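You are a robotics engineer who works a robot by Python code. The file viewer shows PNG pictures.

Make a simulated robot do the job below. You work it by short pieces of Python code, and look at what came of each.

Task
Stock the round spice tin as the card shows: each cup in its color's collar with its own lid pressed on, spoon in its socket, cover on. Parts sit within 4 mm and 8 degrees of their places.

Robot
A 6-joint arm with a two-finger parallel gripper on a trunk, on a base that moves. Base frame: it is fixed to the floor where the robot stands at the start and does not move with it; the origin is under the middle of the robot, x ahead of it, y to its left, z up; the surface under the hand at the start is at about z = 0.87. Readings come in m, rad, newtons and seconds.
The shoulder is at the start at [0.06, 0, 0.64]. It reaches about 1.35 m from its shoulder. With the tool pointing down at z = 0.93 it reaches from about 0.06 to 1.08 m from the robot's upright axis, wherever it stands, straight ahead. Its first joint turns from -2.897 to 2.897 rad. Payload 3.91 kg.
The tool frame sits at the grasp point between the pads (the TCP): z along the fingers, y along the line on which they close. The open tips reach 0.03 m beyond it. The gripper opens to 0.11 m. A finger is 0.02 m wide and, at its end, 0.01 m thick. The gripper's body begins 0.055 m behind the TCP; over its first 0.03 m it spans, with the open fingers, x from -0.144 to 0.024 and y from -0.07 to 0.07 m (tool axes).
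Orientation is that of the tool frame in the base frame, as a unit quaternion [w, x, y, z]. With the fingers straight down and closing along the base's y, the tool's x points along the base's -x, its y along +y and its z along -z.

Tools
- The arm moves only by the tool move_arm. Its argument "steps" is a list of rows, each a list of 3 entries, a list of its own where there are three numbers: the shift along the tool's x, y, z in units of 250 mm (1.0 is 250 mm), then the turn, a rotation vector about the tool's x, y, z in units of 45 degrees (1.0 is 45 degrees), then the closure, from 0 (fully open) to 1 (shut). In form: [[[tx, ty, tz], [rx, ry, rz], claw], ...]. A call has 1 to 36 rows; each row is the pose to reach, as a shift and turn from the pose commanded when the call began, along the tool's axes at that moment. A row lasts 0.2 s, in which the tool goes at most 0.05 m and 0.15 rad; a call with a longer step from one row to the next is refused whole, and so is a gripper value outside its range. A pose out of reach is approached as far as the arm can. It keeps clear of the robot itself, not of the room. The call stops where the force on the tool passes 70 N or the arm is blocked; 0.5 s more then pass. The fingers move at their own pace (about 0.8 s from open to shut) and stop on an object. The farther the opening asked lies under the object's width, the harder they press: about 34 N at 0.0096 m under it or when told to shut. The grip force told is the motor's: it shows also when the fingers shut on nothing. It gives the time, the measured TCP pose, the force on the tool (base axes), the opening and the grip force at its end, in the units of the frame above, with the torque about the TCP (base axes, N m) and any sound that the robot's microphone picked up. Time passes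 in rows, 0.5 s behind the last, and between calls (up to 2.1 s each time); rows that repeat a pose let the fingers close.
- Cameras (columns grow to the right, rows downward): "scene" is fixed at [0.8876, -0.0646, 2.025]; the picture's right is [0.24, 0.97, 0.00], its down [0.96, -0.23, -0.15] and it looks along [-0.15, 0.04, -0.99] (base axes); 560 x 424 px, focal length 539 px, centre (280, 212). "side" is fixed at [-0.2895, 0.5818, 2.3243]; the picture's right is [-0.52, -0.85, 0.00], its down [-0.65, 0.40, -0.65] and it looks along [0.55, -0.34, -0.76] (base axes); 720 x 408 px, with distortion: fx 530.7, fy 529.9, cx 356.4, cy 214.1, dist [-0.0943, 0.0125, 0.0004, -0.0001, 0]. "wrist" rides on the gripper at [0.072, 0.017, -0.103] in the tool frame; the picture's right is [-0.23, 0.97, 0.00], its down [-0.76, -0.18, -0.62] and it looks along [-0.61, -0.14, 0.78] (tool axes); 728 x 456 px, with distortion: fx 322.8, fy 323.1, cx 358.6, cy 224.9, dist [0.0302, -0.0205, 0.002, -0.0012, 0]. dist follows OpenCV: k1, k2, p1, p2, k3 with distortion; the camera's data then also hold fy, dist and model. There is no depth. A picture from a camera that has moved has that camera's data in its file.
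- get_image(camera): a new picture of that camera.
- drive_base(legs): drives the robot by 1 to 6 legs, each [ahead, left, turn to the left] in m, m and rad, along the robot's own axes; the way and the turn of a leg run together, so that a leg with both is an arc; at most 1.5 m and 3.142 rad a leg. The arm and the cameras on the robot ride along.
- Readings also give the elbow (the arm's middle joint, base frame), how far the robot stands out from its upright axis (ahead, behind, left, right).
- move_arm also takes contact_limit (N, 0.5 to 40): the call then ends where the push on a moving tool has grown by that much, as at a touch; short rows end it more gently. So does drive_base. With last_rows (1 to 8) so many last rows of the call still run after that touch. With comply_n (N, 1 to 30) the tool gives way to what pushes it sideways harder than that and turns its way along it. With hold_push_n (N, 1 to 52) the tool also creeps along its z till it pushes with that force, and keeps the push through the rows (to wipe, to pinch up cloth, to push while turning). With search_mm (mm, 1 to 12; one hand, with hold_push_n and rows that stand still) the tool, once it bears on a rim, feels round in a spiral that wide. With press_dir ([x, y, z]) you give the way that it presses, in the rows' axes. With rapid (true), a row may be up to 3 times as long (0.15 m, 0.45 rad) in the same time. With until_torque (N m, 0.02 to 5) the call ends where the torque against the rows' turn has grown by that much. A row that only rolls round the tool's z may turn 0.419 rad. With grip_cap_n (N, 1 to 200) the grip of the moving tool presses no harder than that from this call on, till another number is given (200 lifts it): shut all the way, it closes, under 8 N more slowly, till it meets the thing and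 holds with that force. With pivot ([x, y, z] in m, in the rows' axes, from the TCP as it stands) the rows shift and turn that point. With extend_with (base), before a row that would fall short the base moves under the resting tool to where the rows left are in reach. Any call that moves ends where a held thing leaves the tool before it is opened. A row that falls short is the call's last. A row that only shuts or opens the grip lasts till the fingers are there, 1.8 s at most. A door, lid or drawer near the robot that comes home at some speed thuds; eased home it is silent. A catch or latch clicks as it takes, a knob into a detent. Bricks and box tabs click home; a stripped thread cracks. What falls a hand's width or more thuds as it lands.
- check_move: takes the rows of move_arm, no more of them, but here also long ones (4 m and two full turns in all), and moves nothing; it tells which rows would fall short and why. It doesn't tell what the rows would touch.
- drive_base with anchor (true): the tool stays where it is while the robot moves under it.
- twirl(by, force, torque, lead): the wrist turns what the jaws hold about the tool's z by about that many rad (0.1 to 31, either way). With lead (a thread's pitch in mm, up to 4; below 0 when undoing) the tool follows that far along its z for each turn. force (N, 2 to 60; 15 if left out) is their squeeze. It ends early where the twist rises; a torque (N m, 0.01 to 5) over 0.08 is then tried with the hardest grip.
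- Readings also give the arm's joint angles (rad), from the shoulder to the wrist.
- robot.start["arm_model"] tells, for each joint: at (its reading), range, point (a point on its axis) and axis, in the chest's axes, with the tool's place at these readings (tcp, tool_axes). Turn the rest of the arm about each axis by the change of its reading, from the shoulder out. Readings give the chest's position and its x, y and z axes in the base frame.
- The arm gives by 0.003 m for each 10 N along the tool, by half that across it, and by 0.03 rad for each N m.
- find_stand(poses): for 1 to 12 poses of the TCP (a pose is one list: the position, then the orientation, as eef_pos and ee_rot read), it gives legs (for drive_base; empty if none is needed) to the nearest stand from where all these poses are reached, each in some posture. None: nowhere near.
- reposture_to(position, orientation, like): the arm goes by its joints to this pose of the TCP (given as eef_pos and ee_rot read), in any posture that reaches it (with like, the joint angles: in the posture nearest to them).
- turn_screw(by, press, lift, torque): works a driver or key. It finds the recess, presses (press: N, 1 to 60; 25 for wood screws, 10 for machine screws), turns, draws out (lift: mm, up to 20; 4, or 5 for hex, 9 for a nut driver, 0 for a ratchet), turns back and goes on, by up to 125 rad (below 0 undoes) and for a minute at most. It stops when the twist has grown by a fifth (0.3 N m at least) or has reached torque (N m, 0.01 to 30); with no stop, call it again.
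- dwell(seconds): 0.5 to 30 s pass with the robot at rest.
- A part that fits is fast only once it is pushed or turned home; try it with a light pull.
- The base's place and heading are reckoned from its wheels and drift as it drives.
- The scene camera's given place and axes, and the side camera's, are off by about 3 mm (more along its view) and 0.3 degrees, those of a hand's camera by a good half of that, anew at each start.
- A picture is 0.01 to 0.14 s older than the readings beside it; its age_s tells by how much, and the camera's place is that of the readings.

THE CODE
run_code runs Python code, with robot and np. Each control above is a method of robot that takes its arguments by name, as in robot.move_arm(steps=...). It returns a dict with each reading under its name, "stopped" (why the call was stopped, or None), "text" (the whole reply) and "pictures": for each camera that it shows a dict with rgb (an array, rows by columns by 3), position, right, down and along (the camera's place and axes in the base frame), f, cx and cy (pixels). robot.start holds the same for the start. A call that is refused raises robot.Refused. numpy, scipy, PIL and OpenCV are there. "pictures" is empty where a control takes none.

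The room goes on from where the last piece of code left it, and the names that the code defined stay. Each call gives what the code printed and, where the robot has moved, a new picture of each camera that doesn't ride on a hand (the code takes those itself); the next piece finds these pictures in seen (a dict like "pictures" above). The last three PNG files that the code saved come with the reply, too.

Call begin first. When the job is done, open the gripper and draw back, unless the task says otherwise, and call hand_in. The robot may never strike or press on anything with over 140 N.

Request:
begin()

```text
The code runs in /workdir/runs/start0.
time_s: 0.0
eef_pos: [0.5731, 0.1539, 1.1755]
ee_rot: [0.0, 0.0, 1.0, 0.0]
force: [0.5, -0.3, 1.2]
wrist_torque: [-0.02, -0.02, -0.03]
grip_width: 0.1099
grip_force: 0.1
joint angles: [-0.293, -0.072, 0.0, 1.456, 0.0, 1.756, 0.293]
elbow: [0.0638, 0.0014, 1.2342]
robot x, y, heading: [-0.0002, 0.0012, -0.003]
stands out: [0.72, 0.305, 0.305, 0.305]
chest position: [0.0611, -0.0004, 0.6395]
chest axes: [[1.0, 0.0, -0.0025], [0.0, 1.0, -0.0005], [0.0025, 0.0005, 1.0]]
at 0 s; pictures: scene, side
```

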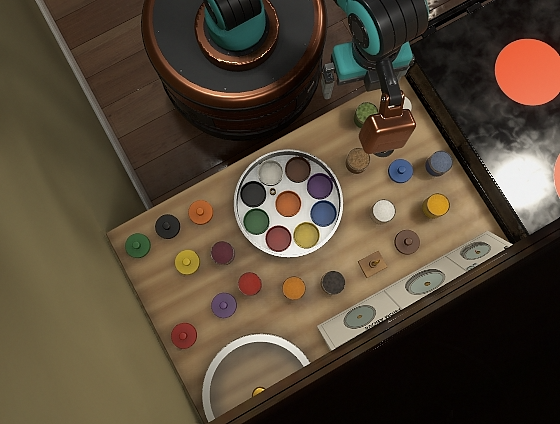

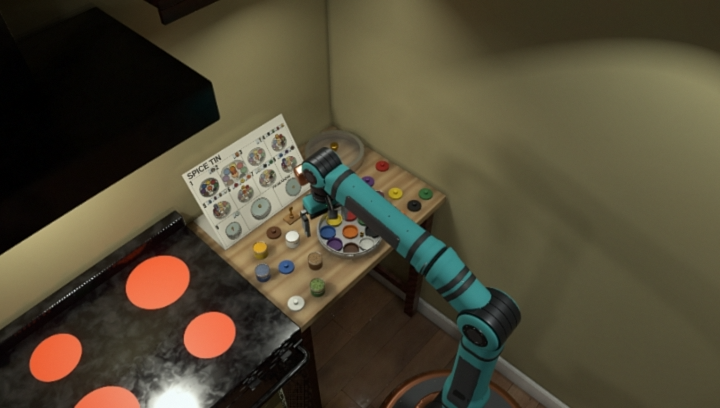

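```python
from PIL import Image
import cv2, json
print(robot.start.keys())
print(robot.start['arm_model'])
print(robot.start['text'])
r=robot.get_image(camera='wrist')
print(r.keys()); print(r['text'])
w=r['pictures']['wrist']
print({k:v for k,v in w.items() if k!='rgb'})
Image.fromarray(w['rgb']).resize((1456,912),Image.LANCZOS).save('w.png')
sc=robot.start['pictures']['scene']; sd=robot.start['pictures']['side']
print({k:v for k,v in sc.items() if k!='rgb'})
print({k:v for k,v in sd.items() if k!='rgb'})
Image.fromarray(sc['rgb']).crop((90,70,540,424)).resize((1575,1239),Image.LANCZOS).save('sc.png')
Image.fromarray(sd['rgb']).crop((170,100,460,330)).resize((1450,1150),Image.LANCZOS).save('sd.png')
```

```text
dict_keys(['stopped', 'text', 'time_s', 'eef_pos', 'ee_rot', 'force', 'wrist_torque', 'grip_width', 'grip_force', 'joint angles', 'elbow', 'robot x, y, heading', 'stands out', 'chest position', 'chest axes', 'pictures', 'arm_model'])
{'at': [-0.29339, -0.07208, 0.0, 1.45613, -0.0007, 1.7558, 0.29287], 'range': [[-2.86234, 2.86234], [-1.46608, 2.05949], [0.0, 0.0], [0.03491, 2.56563], [-2.86234, 2.86234], [-2.00713, 2.00713], [-3.00197, 3.00197]], 'point': [[-0.0012, -0.0002, -0.1493], [-0.0016, -0.0003, 0.0007], [-0.0143, -0.0041, 0.178], [0.0002, 0.0004, 0.5953], [0.1564, 0.0476, 0.6736], [0.5063, 0.1533, 0.7437], [0.5066, 0.1534, 0.6737]], 'axis': [[0.0025, 0.0005, -1.0], [-0.2892, 0.9573, -0.0003], [0.0, 0.0, 0.0], [-0.2892, 0.9573, -0.0003], [0.9402, 0.284, 0.1882], [-0.289, 0.9573, -0.001], [0.0044, 0.0003, -1.0]], 'slides': [False, False, False, False, False, False, False], 'tcp': [0.5072, 0.1534, 0.5387], 'tool_axes': [[-1.0, -0.0004, -0.0044], [-0.0004, 1.0, 0.0003], [0.0044, 0.0003, -1.0]]}
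time_s: 0.0
eef_pos: [0.5731, 0.1539, 1.1755]
ee_rot: [0.0, 0.0, 1.0, 0.0]
force: [0.5, -0.3, 1.2]
wrist_torque: [-0.02, -0.02, -0.03]
grip_width: 0.1099
grip_force: 0.1
joint angles: [-0.293, -0.072, 0.0, 1.456, 0.0, 1.756, 0.293]
elbow: [0.0638, 0.0014, 1.2342]
robot x, y, heading: [-0.0002, 0.0012, -0.003]
stands out: [0.72, 0.305, 0.305, 0.305]
chest position: [0.0611, -0.0004, 0.6395]
chest axes: [[1.0, 0.0, -0.0025], [0.0, 1.0, -0.0005], [0.0025, 0.0005, 1.0]]
dict_keys(['stopped', 'text', 'taken', 'pictures'])
taken
{'position': array([0.5002, 0.1712, 1.2776]), 'right': array([ 2.277e-01,  9.737e-01, -8.000e-04]), 'down': array([ 0.7619, -0.1777,  0.6229]), 'along': array([ 0.6063, -0.1424, -0.7823]), 'f': 322.8, 'cx': 358.6, 'cy': 224.9, 'fy': 323.1, 'dist': array([ 0.0302, -0.0205,  0.002 , -0.0012,  0.    ]), 'model': 'radial', 'age_s': 0.041}
{'position': array([ 0.8876, -0.0646,  2.025 ]), 'right': array([0.2377, 0.9713, 0.    ]), 'down': array([ 0.9599, -0.2349, -0.1529]), 'along': array([-0.1485,  0.0363, -0.9882]), 'f': 539.0, 'cx': 280.0, 'cy': 212.0, 'age_s': 0.028}
{'position': array([-0.2895,  0.5818,  2.3243]), 'right': array([-0.5233, -0.8521,  0.    ]), 'down': array([-0.65  ,  0.3992, -0.6466]), 'along': array([ 0.551 , -0.3384, -0.7628]), 'f': 530.7, 'cx': 356.4, 'cy': 214.1, 'fy': 529.9, 'dist': array([-0.0943,  0.0125,  0.0004, -0.0001,  0.    ]), 'model': 'radial', 'age_s': 0.033}
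at 0 s; pictures: w.png, sc.png, sd.png
```

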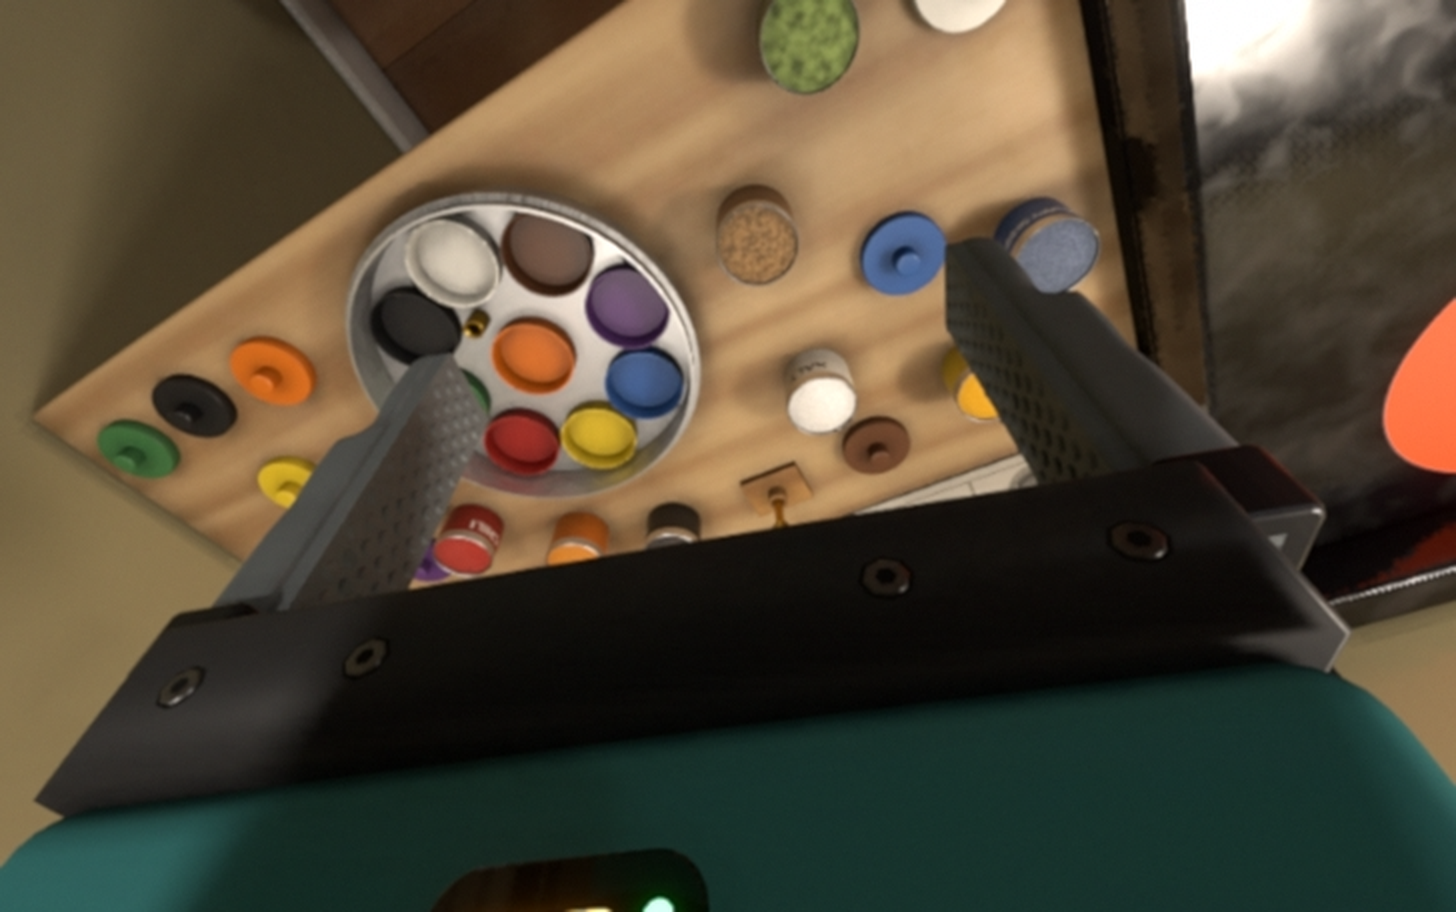

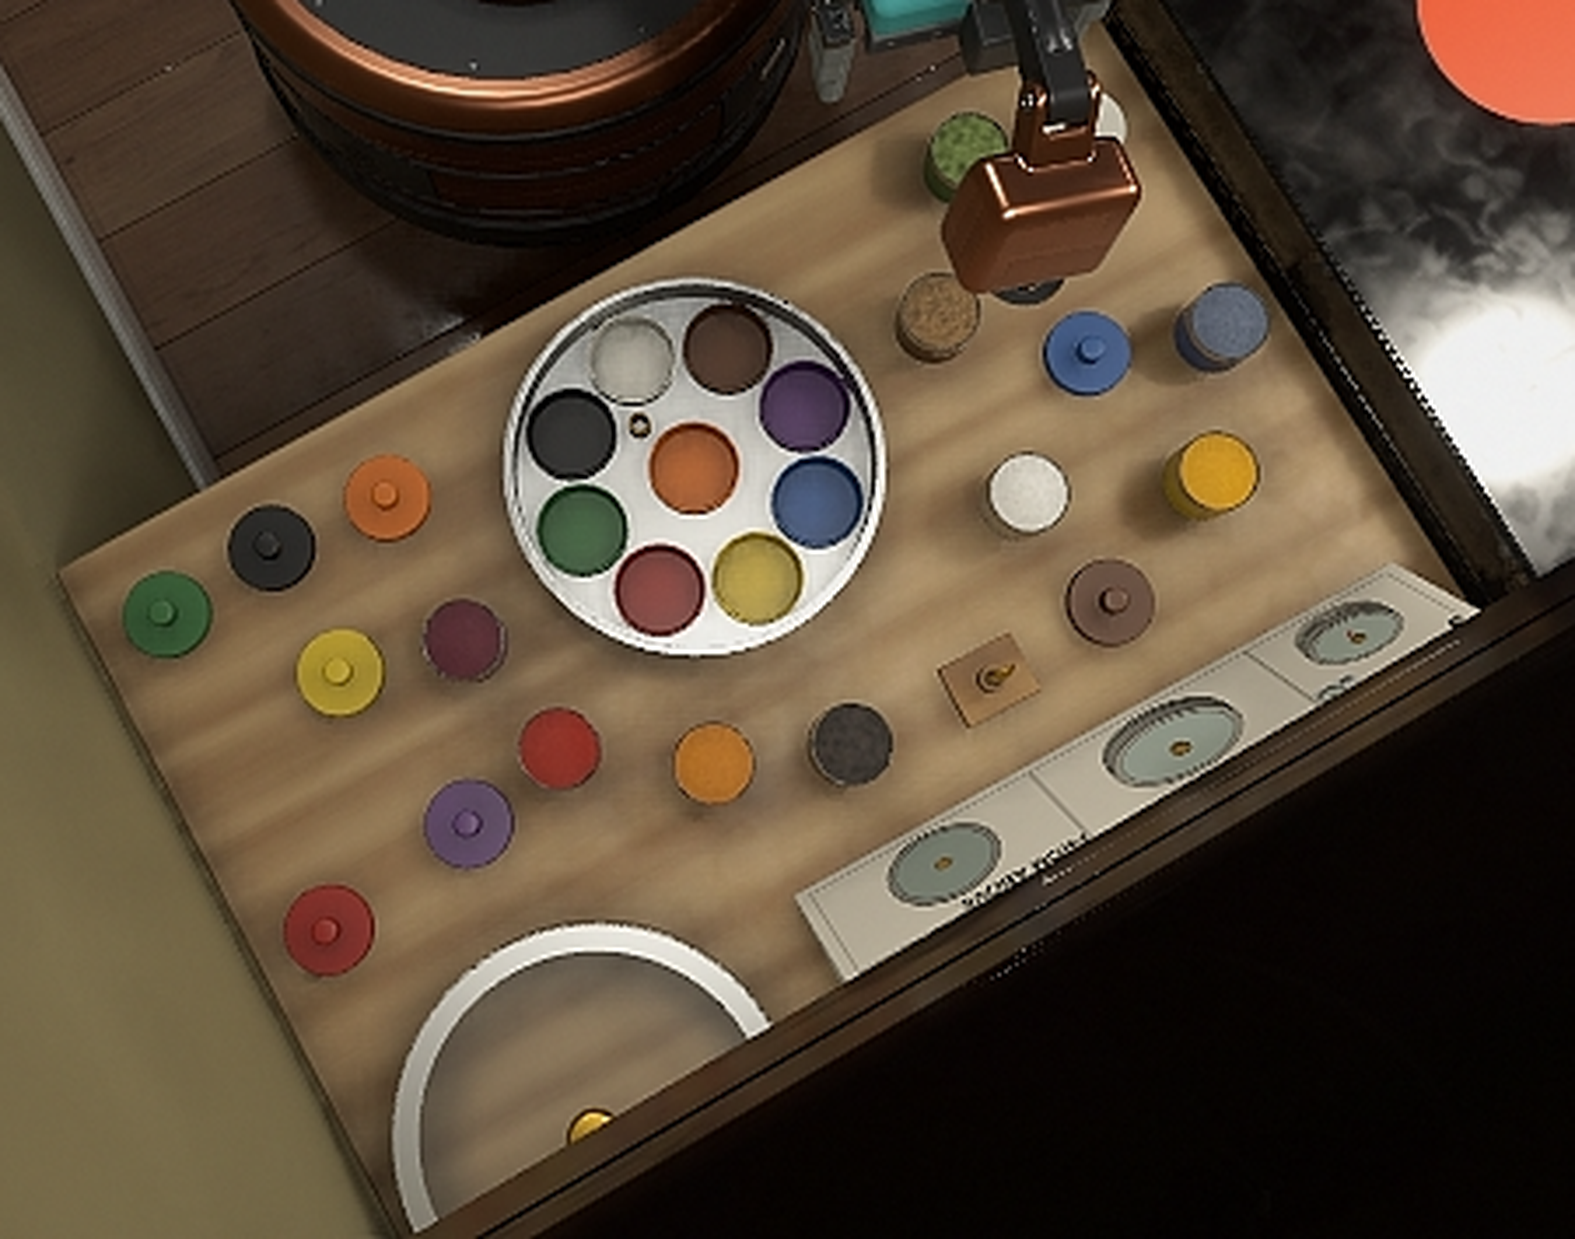

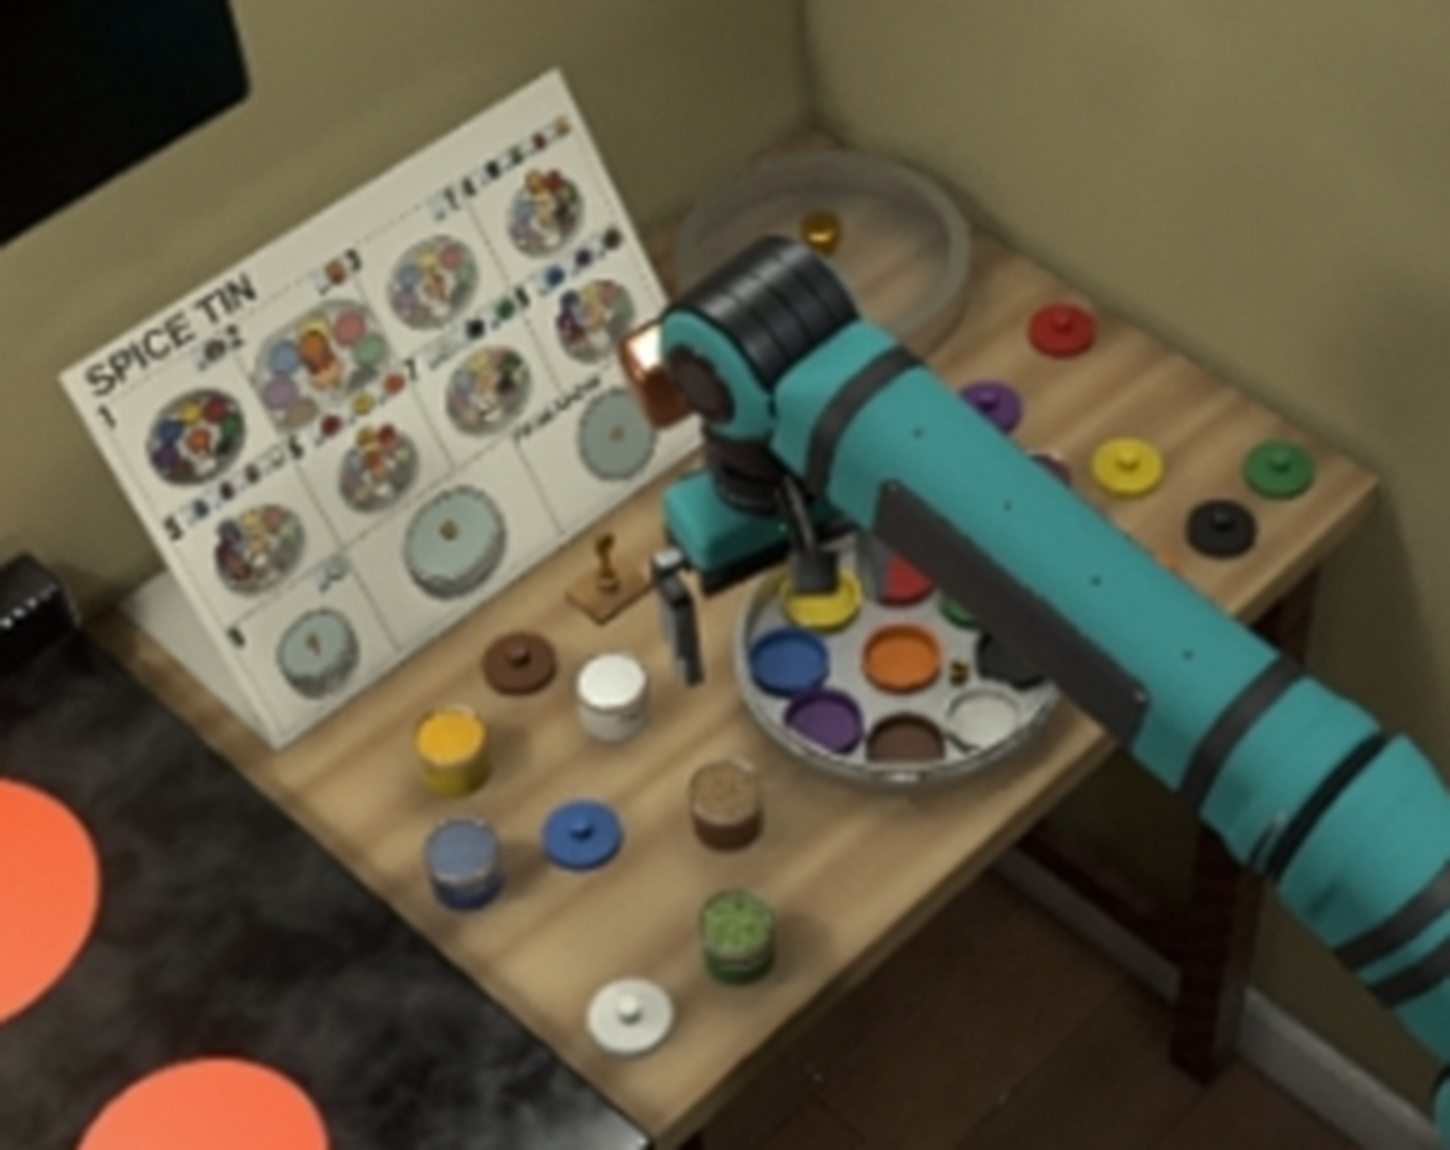

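```python
from scipy.spatial.transform import Rotation as Rot
np.set_printoptions(precision=4,suppress=True,linewidth=160)
def camK(c):
    return np.array([[c['f'],0,c['cx']],[0,c.get('fy',c['f']),c['cy']],[0,0,1.]]), np.array(c.get('dist',np.zeros(5)),float)
def camR(c):
    M=np.array([c['right'],c['down'],c['along']],float).T
    u,s,vt=np.linalg.svd(M); return u@vt
def rays(c,uv):
    K,d=camK(c); uv=np.array(uv,float).reshape(-1,1,2)
    n=cv2.undistortPointsIter(uv,K,d,None,None,(cv2.TERM_CRITERIA_COUNT|cv2.TERM_CRITERIA_EPS,50,1e-10)).reshape(-1,2)
    v=np.c_[n,np.ones(len(n))]@camR(c).T
    return v/np.linalg.norm(v,axis=1)[:,None]
def bp(c,uv,z):
    v=rays(c,uv); p=np.array(c['position'])
    o=p+v*((z-p[2])/v[:,2])[:,None]
    return o[0] if len(o)==1 else o
def proj(c,P):
    K,d=camK(c); P=np.array(P,float).reshape(-1,3)
    q=(P-np.array(c['position']))@camR(c)
    x=q[:,0]/q[:,2]; y=q[:,1]/q[:,2]; r2=x*x+y*y
    rad=1+d[0]*r2+d[1]*r2*r2+d[4]*r2**3
    xd=x*rad+2*d[2]*x*y+d[3]*(r2+2*x*x); yd=y*rad+d[2]*(r2+2*y*y)+2*d[3]*x*y
    o=np.c_[K[0,0]*xd+K[0,2],K[1,1]*yd+K[1,2]]
    return o[0] if len(o)==1 else o
def tri(obs):
    A=np.zeros((3,3));b=np.zeros(3)
    for c,uv in obs:
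        v=rays(c,uv)[0]; M=np.eye(3)-np.outer(v,v); A+=M; b+=M@np.array(c['position'])
    P=np.linalg.solve(A,b)
    return P,[np.round(proj(c,P)-np.array(uv),1) for c,uv in obs]
S=lambda x,y:(90+x/3.5-0.5,70+y/3.5-0.5)
D=lambda x,y:(170+x/5-0.5,100+y/5-0.5)
W=lambda x,y:(x/2-0.5,y/2-0.5)
for n,a,b in [('lid green',(163,612),(1279,461)),('lid black',(267,545),(1221,519)),('lid yellow',(337,671),(1128,460)),('lid red',(325,930),(1063,322)),('lid blue',(1092,349),(581,826)),('lid brown',(1114,599),(519,653)),('cover knob',(592,1130),(821,226)),('cup yellow',(1218,471),(452,738)),('cup blue',(1229,322),(463,848)),('cup white',(1029,491),(612,680)),('cup brown',(939,312),(725,789)),('table corner',(59,574),(1380,480)),('card bl',(1394,564),(277,750)),('orange collar',(694,467),(902,655))]:
    print(n,tri([(sc,S(*a)),(sd,D(*b))]))
for n,a in [('tin',(694,467)),('card br',(796,899)),('card bl',(1394,564)),('tbl edge',(400,1239)),('tbl e2',(1100,30))]:
    print(n,bp(sc,S(*a),0.87))
```

```text
lid green (array([ 0.7115, -0.3347,  0.8816]), [array([0.9, 0.2]), array([ 0.5, -0.1])])
lid black (array([ 0.6866, -0.2644,  0.8822]), [array([1.1, 0.2]), array([ 0.6, -0.1])])
lid yellow (array([ 0.7714, -0.2399,  0.8806]), [array([0.8, 0.2]), array([ 0.5, -0.1])])
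lid red (array([ 0.9195, -0.2796,  0.8797]), [array([0.7, 0.2]), array([ 0.4, -0.1])])
lid blue (array([0.6873, 0.256 , 0.8825]), [array([-0., -0.]), array([-0., -0.])])
lid brown (array([0.8405, 0.2269, 0.883 ]), [array([0.1, 0. ]), array([0.1, 0. ])])
cover knob (array([ 1.0603, -0.1471,  0.9338]), [array([1.3, 0.4]), array([ 0.7, -0. ])])
cup yellow (array([0.7816, 0.3028, 0.9047]), [array([-0.1, -0. ]), array([-0.1, -0. ])])
cup blue (array([0.6951, 0.3346, 0.9068]), [array([-0.1, -0. ]), array([-0., -0.])])
cup white (array([0.7669, 0.189 , 0.9075]), [array([0.2, 0.1]), array([0.1, 0. ])])
cup brown (array([0.6476, 0.1661, 0.9062]), [array([0.6, 0.1]), array([0.4, 0. ])])
table corner (array([ 0.6696, -0.3982,  0.863 ]), [array([0.3, 0.1]), array([ 0.2, -0.1])])
card bl (array([0.8601, 0.4031, 0.871 ]), [array([0., 0.]), array([0., 0.])])
orange collar (array([ 0.7008, -0.0008,  0.8809]), [array([0.4, 0.1]), array([ 0.2, -0. ])])
tin [ 0.6987 -0.001   0.87  ]
card br [ 0.9684 -0.0046  0.87  ]
card bl [0.8601 0.4035 0.87  ]
tbl edge [ 1.102  -0.2775  0.87  ]
tbl e2 [0.4835 0.3216 0.87  ]
at 0 s; pictures: none, as the robot has not moved
```

```python
def q2R(q): return Rot.from_quat([q[1],q[2],q[3],q[0]]).as_matrix()
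def R2q(R):
    q=Rot.from_matrix(R).as_quat(); return [q[3],q[0],q[1],q[2]]
RD=np.array([[-1.,0,0],[0,1,0],[0,0,-1]])
def Rz(a): return Rot.from_euler('z',a,degrees=True).as_matrix()
def Ry(a): return Rot.from_euler('y',a,degrees=True).as_matrix()
def ori(yaw,pitch=0): return Rz(yaw)@Ry(-pitch)@RD   # pitch>0: fingers tilt towards heading yaw
class St: pass
st=St(); st.p=np.array(robot.start['eef_pos']); st.R=q2R(robot.start['ee_rot']); st.claw=0.0; st.last=robot.start
def mkrows(wps,step=0.04,astep=0.13,p0=None,R0=None):
    p0=st.p if p0 is None else p0; R0=st.R if R0 is None else R0
    out=[]; p,R=p0,R0
    for (p1,R1,c) in wps:
        p1=np.array(p1,float); rv=Rot.from_matrix(R.T@R1).as_rotvec()
        n=max(1,int(np.ceil(np.linalg.norm(p1-p)/step-1e-9)),int(np.ceil(np.linalg.norm(rv)/astep-1e-9)))
        for i in range(1,n+1):
            out.append((p+(p1-p)*i/n,R@Rot.from_rotvec(rv*i/n).as_matrix(),c))
        p,R=p1,R1
    return out
def torows(poses):
    return [[list(map(float,st.R.T@(p-st.p)/0.25)),list(map(float,Rot.from_matrix(st.R.T@R).as_rotvec()/(np.pi/4))),float(c)] for p,R,c in poses]
def brief(r):
    R=q2R(r['ee_rot']); 
    print('t=%.1f'%r['time_s'],'pos',np.array(r['eef_pos']),'dRot',np.round(np.degrees(Rot.from_matrix(R@st.R.T).as_rotvec()),2),'F',r['force'],'T',r['wrist_torque'],'w',r['grip_width'],'gf',r['grip_force'],'stop',r['stopped'], *[ (k,r[k]) for k in r if 'sound' in k or 'hear' in k])
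def run(poses,quiet=False,**kw):
    r=None
    while poses:
        # keep relative rotation of a call below ~170deg
        n=0
        while n<min(36,len(poses)) and np.linalg.norm(Rot.from_matrix(st.R.T@poses[n][1]).as_rotvec())<2.8: n+=1
        ch,poses=poses[:n],poses[n:]
        r=robot.move_arm(steps=torows(ch),**kw); st.last=r
        st.claw=ch[-1][2]
        if r['stopped']:
            st.p=np.array(r['eef_pos']); st.R=q2R(r['ee_rot'])
            if not quiet: brief(r)
            return r
        st.p,st.R=ch[-1][0].copy(),ch[-1][1].copy()
    if not quiet: brief(r)
    return r
def go(p=None,R=None,claw=None,step=0.04,astep=0.13,hold=1,quiet=False,**kw):
    p=st.p if p is None else np.array(p,float); R=st.R if R is None else R; claw=st.claw if claw is None else claw
    ps=mkrows([(p,R,claw)],step,astep); ps+= [ps[-1]]*hold
    return run(ps,quiet,**kw)
def chk(wps):
    r=robot.check_move(steps=torows([(np.array(p,float),R,0) for p,R in wps])); print(r['text']); return r
shots={}
def snap(name=None,save=None,scale=2,rot=False):
    c=robot.get_image(camera='wrist')['pictures']['wrist']
    c['tcp']=np.array(st.last['eef_pos']); c['R']=q2R(st.last['ee_rot'])
    if name: shots[name]=c
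    if save:
        im=Image.fromarray(c['rgb']).resize((728*scale,456*scale),Image.BICUBIC)
        if rot: im=im.rotate(180)
        im.save(save)
    return c
U=np.array([np.cos(np.radians(14.8)),np.sin(np.radians(14.8)),0]); V=np.array([-U[1],U[0],0])
def hitplane(c,uv,p0,n):
    v=rays(c,uv)[0]; p=np.array(c['position']); return p+v*((np.array(p0)-p)@n)/(v@n)
print('card tl',hitplane(sd,D(60,372),[0.860,0.403,0.871],V),'tr',hitplane(sd,D(557,68),[0.968,-0.005,0.87],V))
# cabinet edge: plane through scene cam and the edge line
v=rays(sc,[(207,423),(559,226)]); n=np.cross(v[0],v[1]); n/=np.linalg.norm(n)
for uv in [(165,24),(265,0),(160,8),(213,85),(219,117)]:
    print(uv,hitplane(sd,uv,sc['position'],n))
chk([([0.70,0.15,1.17],ori(15,50))])
Image.fromarray(np.clip((sd['rgb']/255.)**0.5*255,0,255).astype(np.uint8)).resize((1440,816),Image.BICUBIC).save('sd.png')
Image.fromarray(np.clip((sc['rgb']/255.)**0.5*255,0,255).astype(np.uint8)).resize((1120,848),Image.BICUBIC).save('sc.png')
```

```text
card tl [1.0006 0.4401 1.1375] tr [1.1143 0.0337 1.1292]
(165, 24) [0.8085 0.3919 1.7385]
(265, 0) [0.8856 0.1259 1.6835]
(160, 8) [0.8022 0.394  1.7797]
(213, 85) [0.8623 0.3073 1.5114]
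(219, 117) [0.8784 0.3079 1.3948]
every row is in reach
at 0 s; pictures: scene, side, sd.png, sc.png
```

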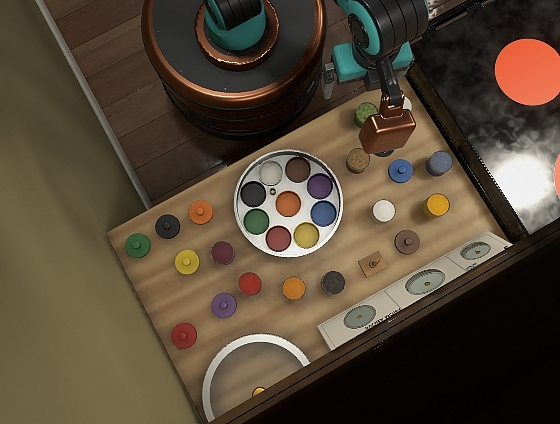

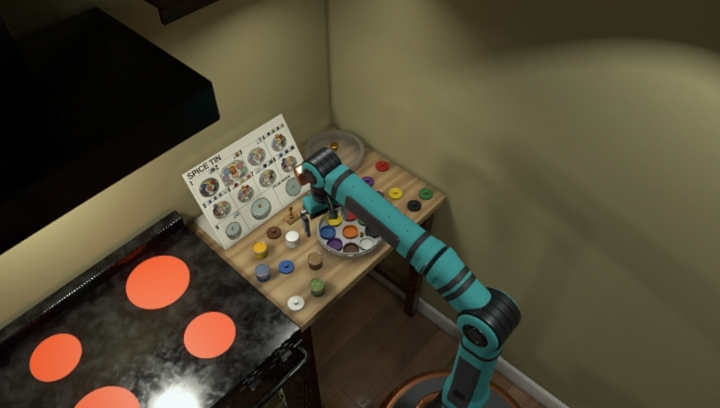

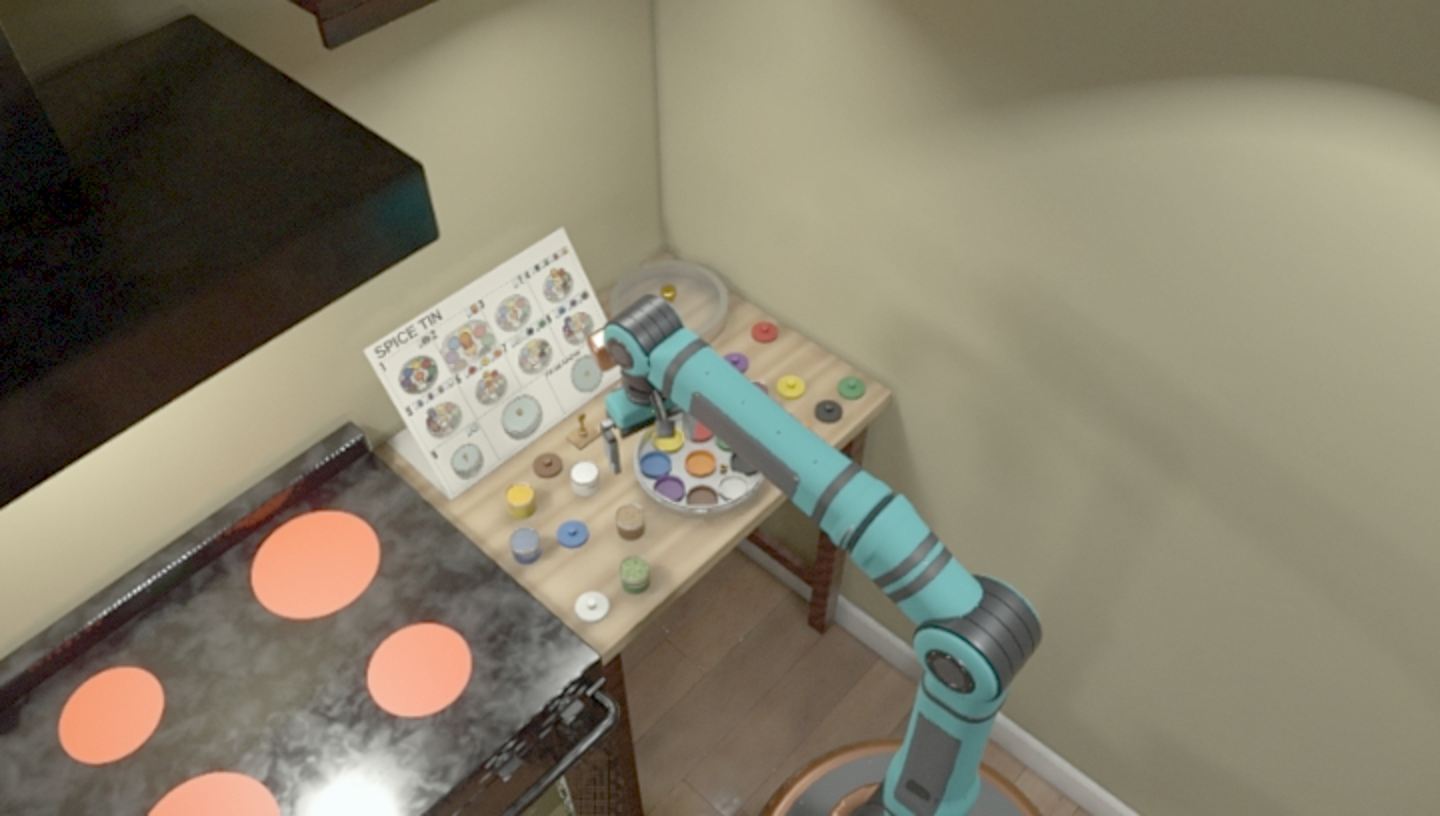

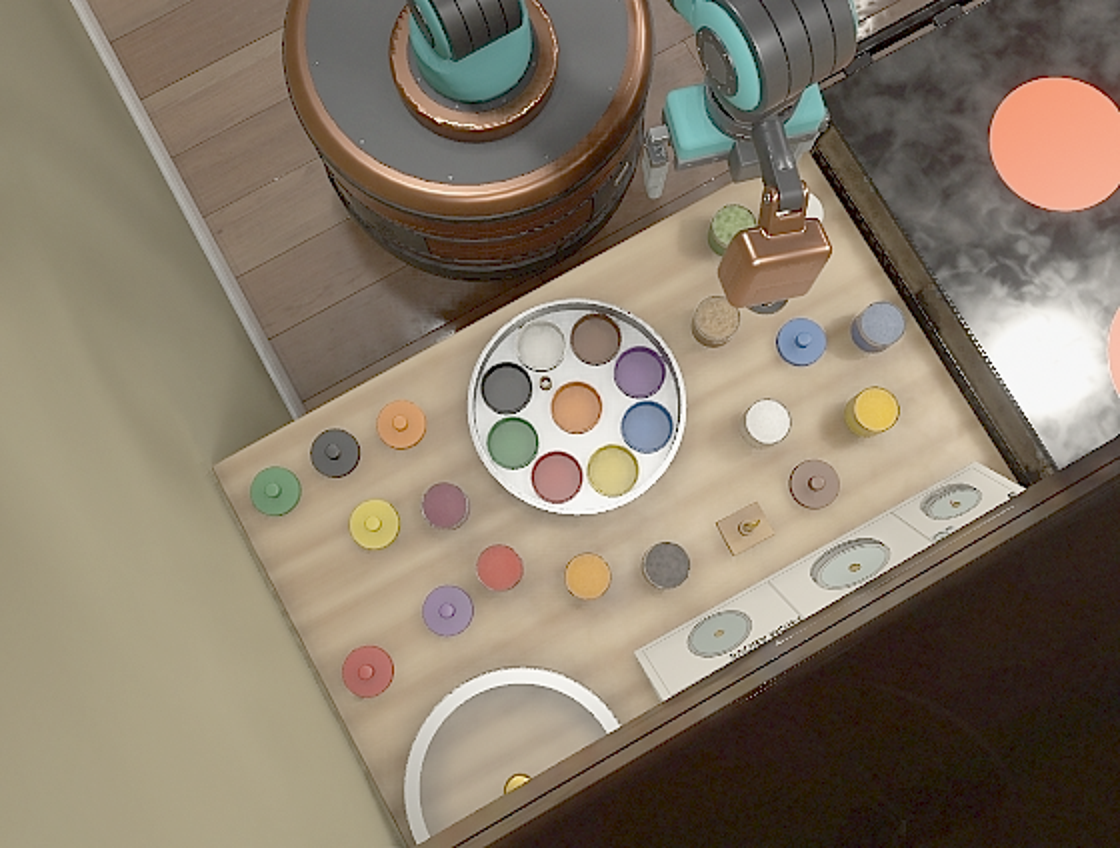

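```python
go([0.76,0.14,1.14],ori(15,48))
c=snap('card0','w.png',rot=True)
print(st.last['text'])
```

```text
t=3.0 pos [0.7577 0.1421 1.141 ] dRot [-0.09 -0.08 -0.08] F [-0.9, 0.3, 0.1] T [0.0, 0.0, -0.01] w 0.1099 gf 0.0 stop None
time_s: 3.0
eef_pos: [0.7577, 0.1421, 1.141]
ee_rot: [0.404, -0.119, 0.906, 0.052]
force: [-0.9, 0.3, 0.1]
wrist_torque: [0.0, 0.0, -0.01]
grip_width: 0.1099
grip_force: 0.0
joint angles: [-0.185, -0.063, 0.0, 1.634, 0.082, 0.731, -0.112]
elbow: [0.0696, 0.0007, 1.2345]
joints allow a turn about the tool's z of: [3.142, -2.793]
robot x, y, heading: [-0.0002, 0.0012, -0.003]
stands out: [0.817, 0.305, 0.305, 0.305]
chest position: [0.0612, -0.0005, 0.6395]
chest axes: [[1.0, 0.0, -0.0027], [0.0, 1.0, -0.0004], [0.0027, 0.0004, 1.0]]
at 3 s; pictures: scene, side, w.png
```

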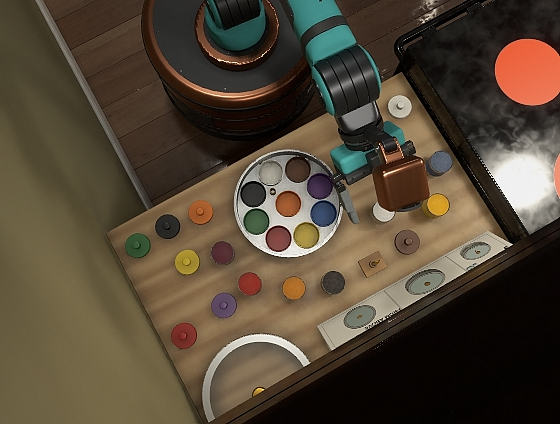

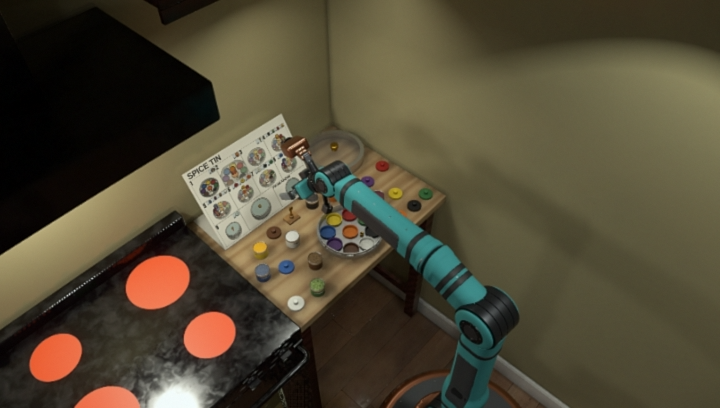

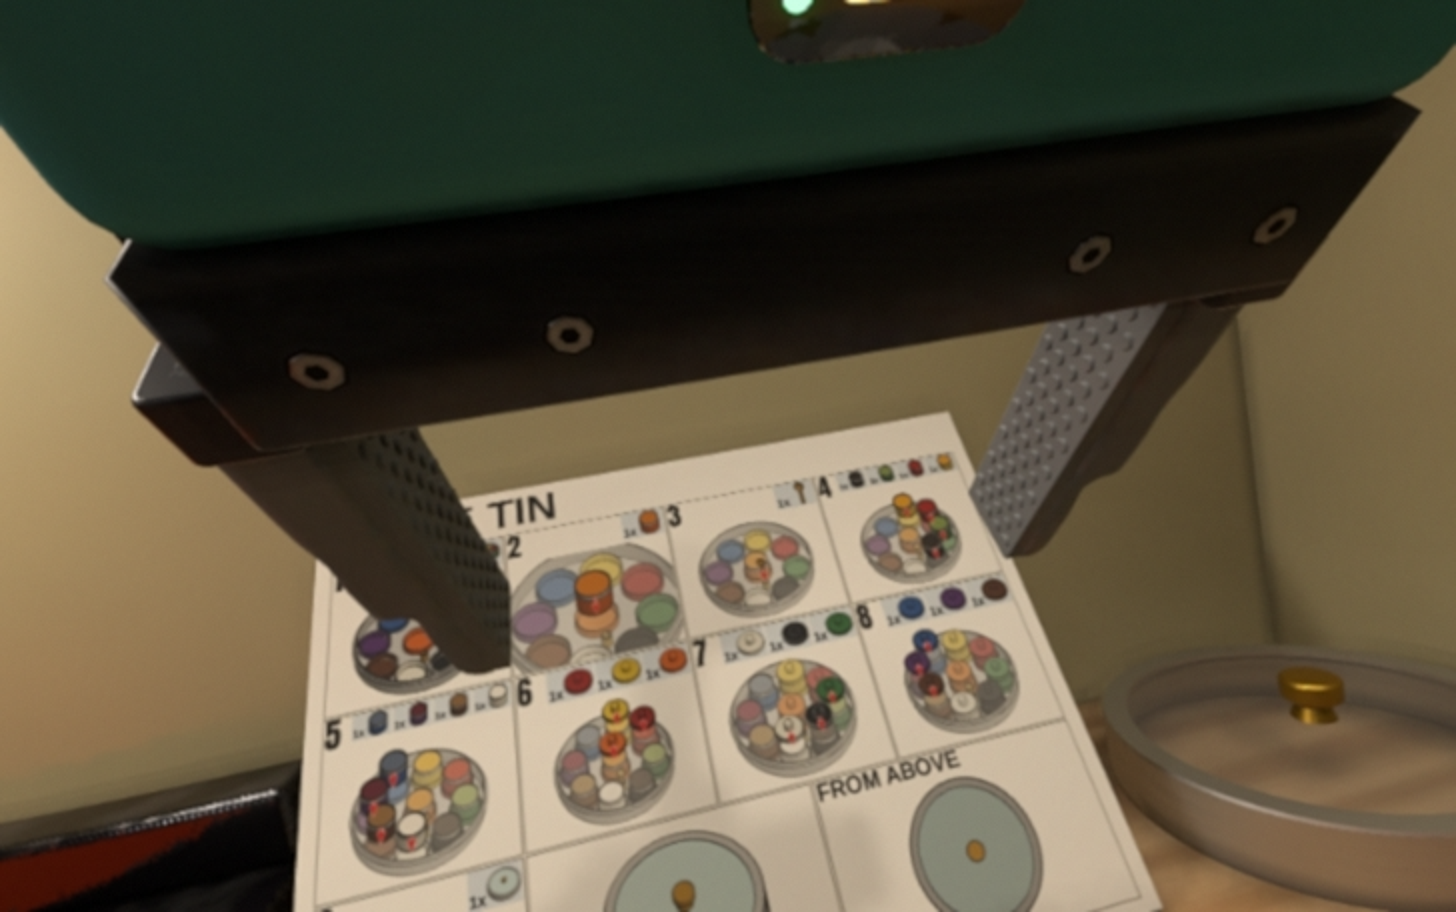

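```python
def uv(u,v,z): return u*U+v*V+np.array([0,0,z])
def touv(p): return np.array([p@U,p@V,p[2]])
print('room corner',touv(bp(sd,D(812,122),0.87)),'tbl corner',touv(np.array([0.6696,-0.3982,0.863])), touv(st.p))
go(uv(0.95,-0.09,1.10),ori(15,48))
c=snap('card1','w1.png',rot=True)
go(uv(0.94,0.07,1.10),ori(15,48))
c=snap('card2','w2.png',rot=True)
```

```text
room corner [ 1.1387 -0.5455  0.87  ] tbl corner [ 0.5457 -0.556   0.863 ] [ 0.7705 -0.0588  1.14  ]
t=4.5 pos [0.9385 0.1569 1.1009] dRot [-0.09 -0.08 -0.08] F [0.4, -0.9, -0.6] T [-0.01, 0.03, 0.0] w 0.1099 gf 0.0 stop None
t=6.5 pos [0.8916 0.3097 1.1017] dRot [-0.13 -0.13  0.03] F [-0.1, -0.3, -0.4] T [0.01, -0.01, -0.03] w 0.1099 gf 0.0 stop None
at 7 s; pictures: scene, side, w1.png, w2.png
```

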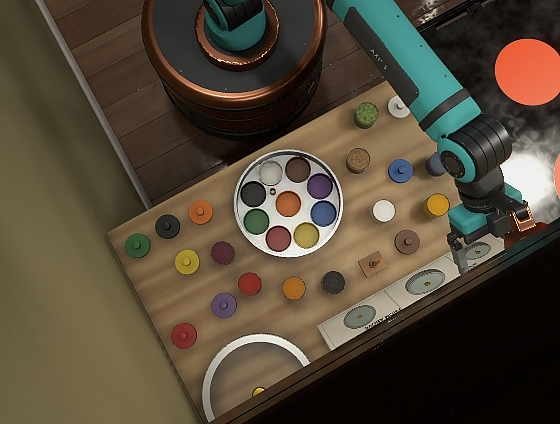

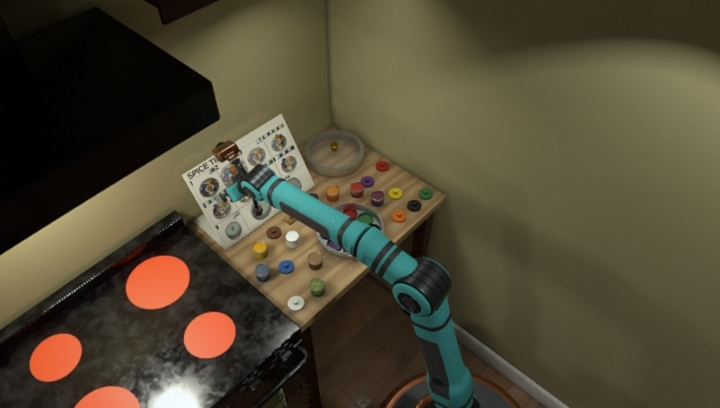

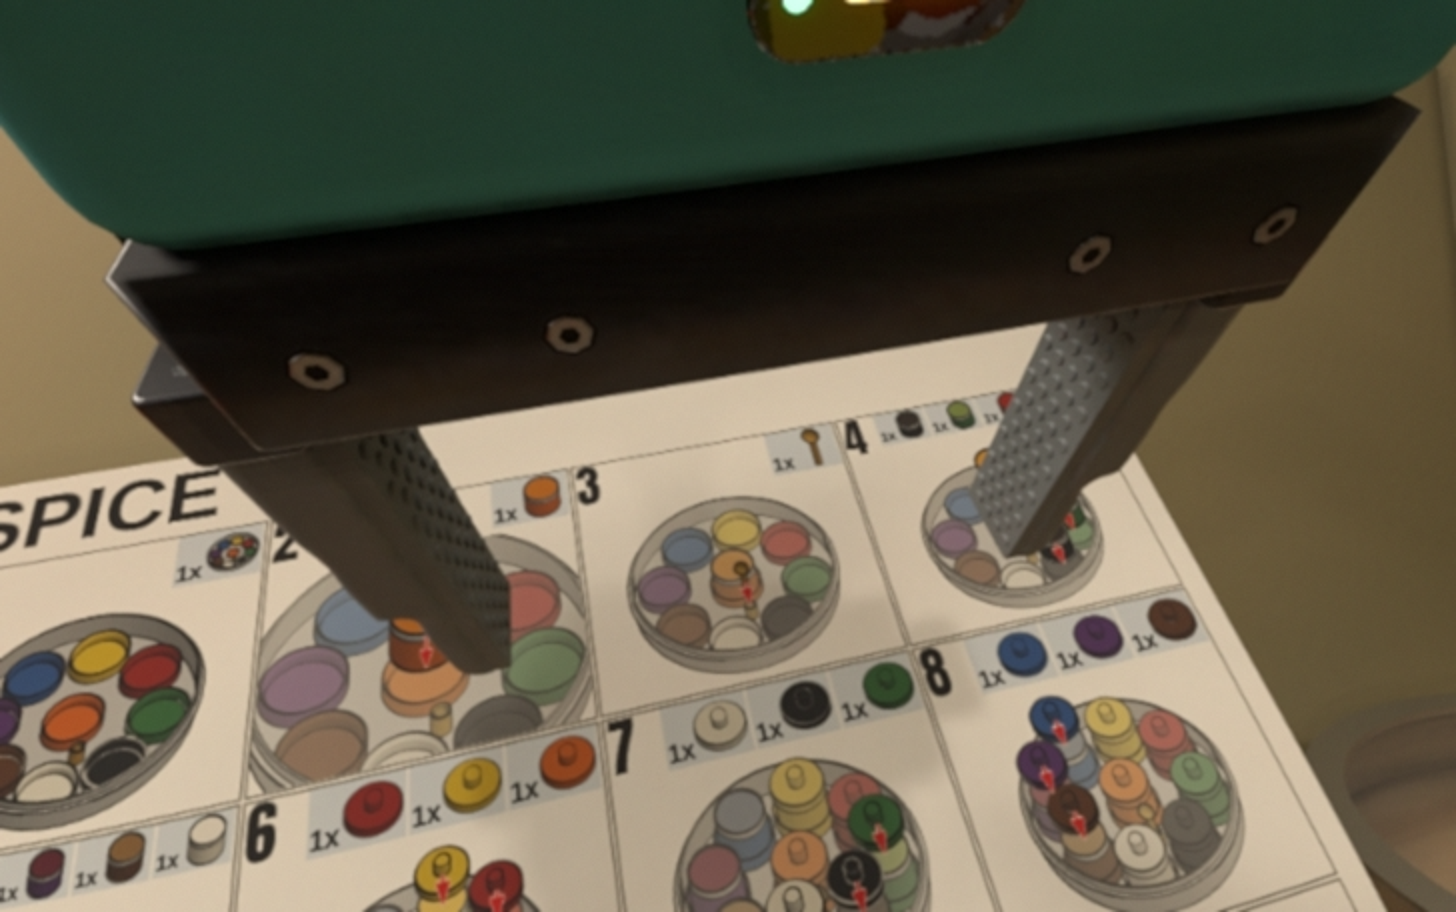

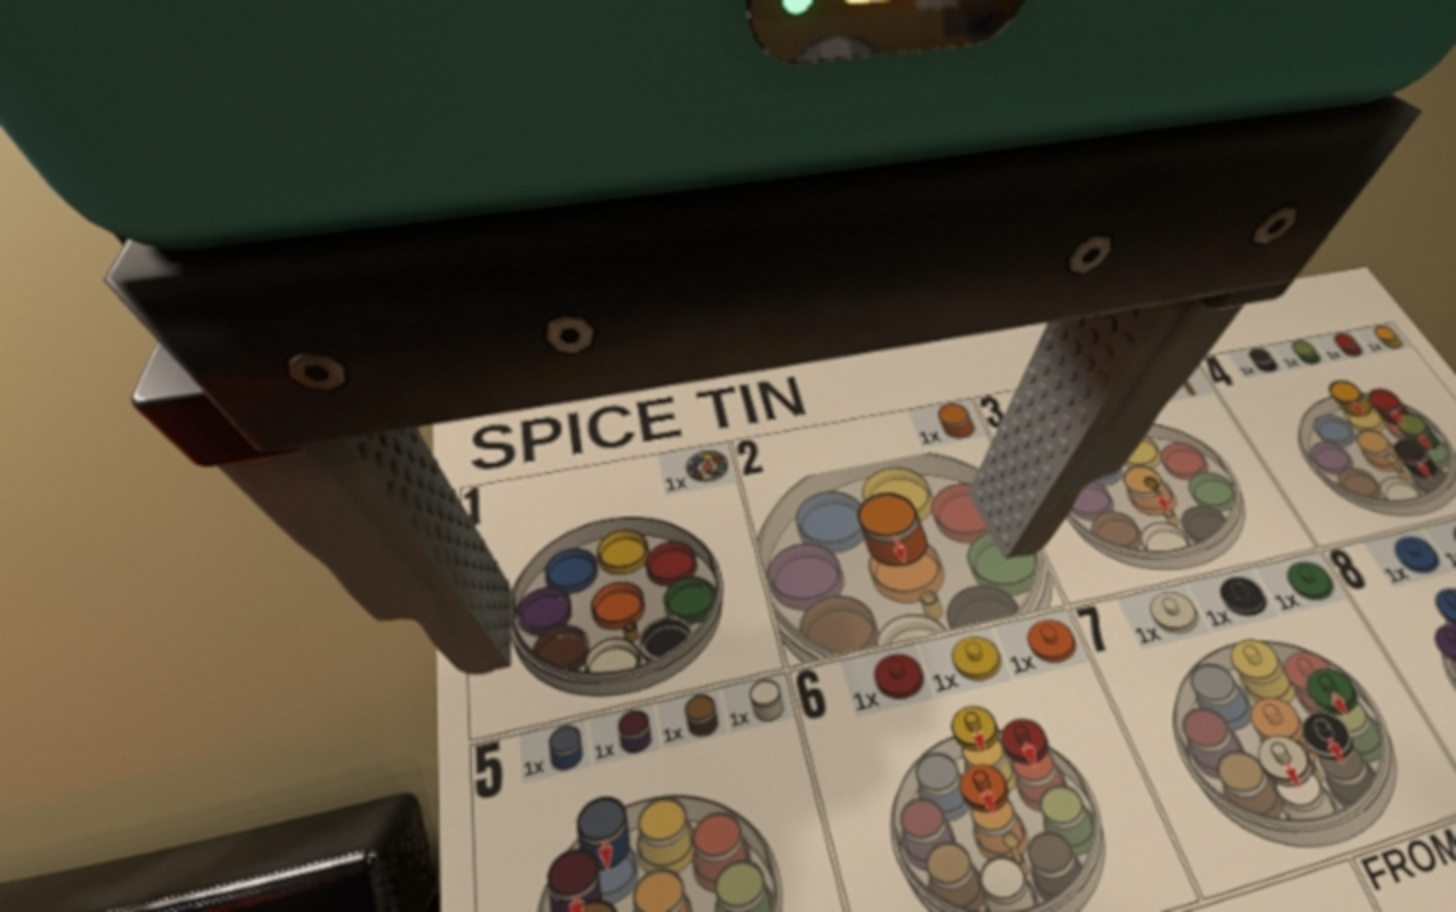

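```python
go(uv(0.86,-0.02,1.05),ori(15,45))
c=snap('card3','w1.png',rot=True)
cp0=np.array([0.860,0.403,0.871]); cup_=np.array([1.0006,0.4401,1.1375])-cp0; cup_/=np.linalg.norm(cup_)
def rect(c,o,ex,ey,w,h,res):
    xs,ys=np.meshgrid(np.arange(int(w/res))*res,np.arange(int(h/res))*res)
    P=o+xs.reshape(-1,1)*ex+ys.reshape(-1,1)*ey
    m=proj(c,P).reshape(xs.shape+(2,)).astype(np.float32)
    return cv2.remap(c['rgb'],m[...,0],m[...,1],cv2.INTER_CUBIC)
Image.fromarray(rect(shots['card1'],cp0+cup_*0.28-V*0.19,-V,-cup_,0.24,0.2,0.00018)).save('w2.png')
Image.fromarray(rect(shots['card3'],cp0+cup_*0.31+V*0.01,-V,-cup_,0.44,0.32,0.0003)).save('w3.png')
```

```text
t=8.0 pos [0.8366 0.1986 1.0515] dRot [ 0.14 -0.04 -0.02] F [-0.4, -0.1, -0.4] T [0.0, -0.01, 0.0] w 0.1099 gf 0.0 stop None
at 8 s; pictures: scene, side, w1.png, w2.png, w3.png
```

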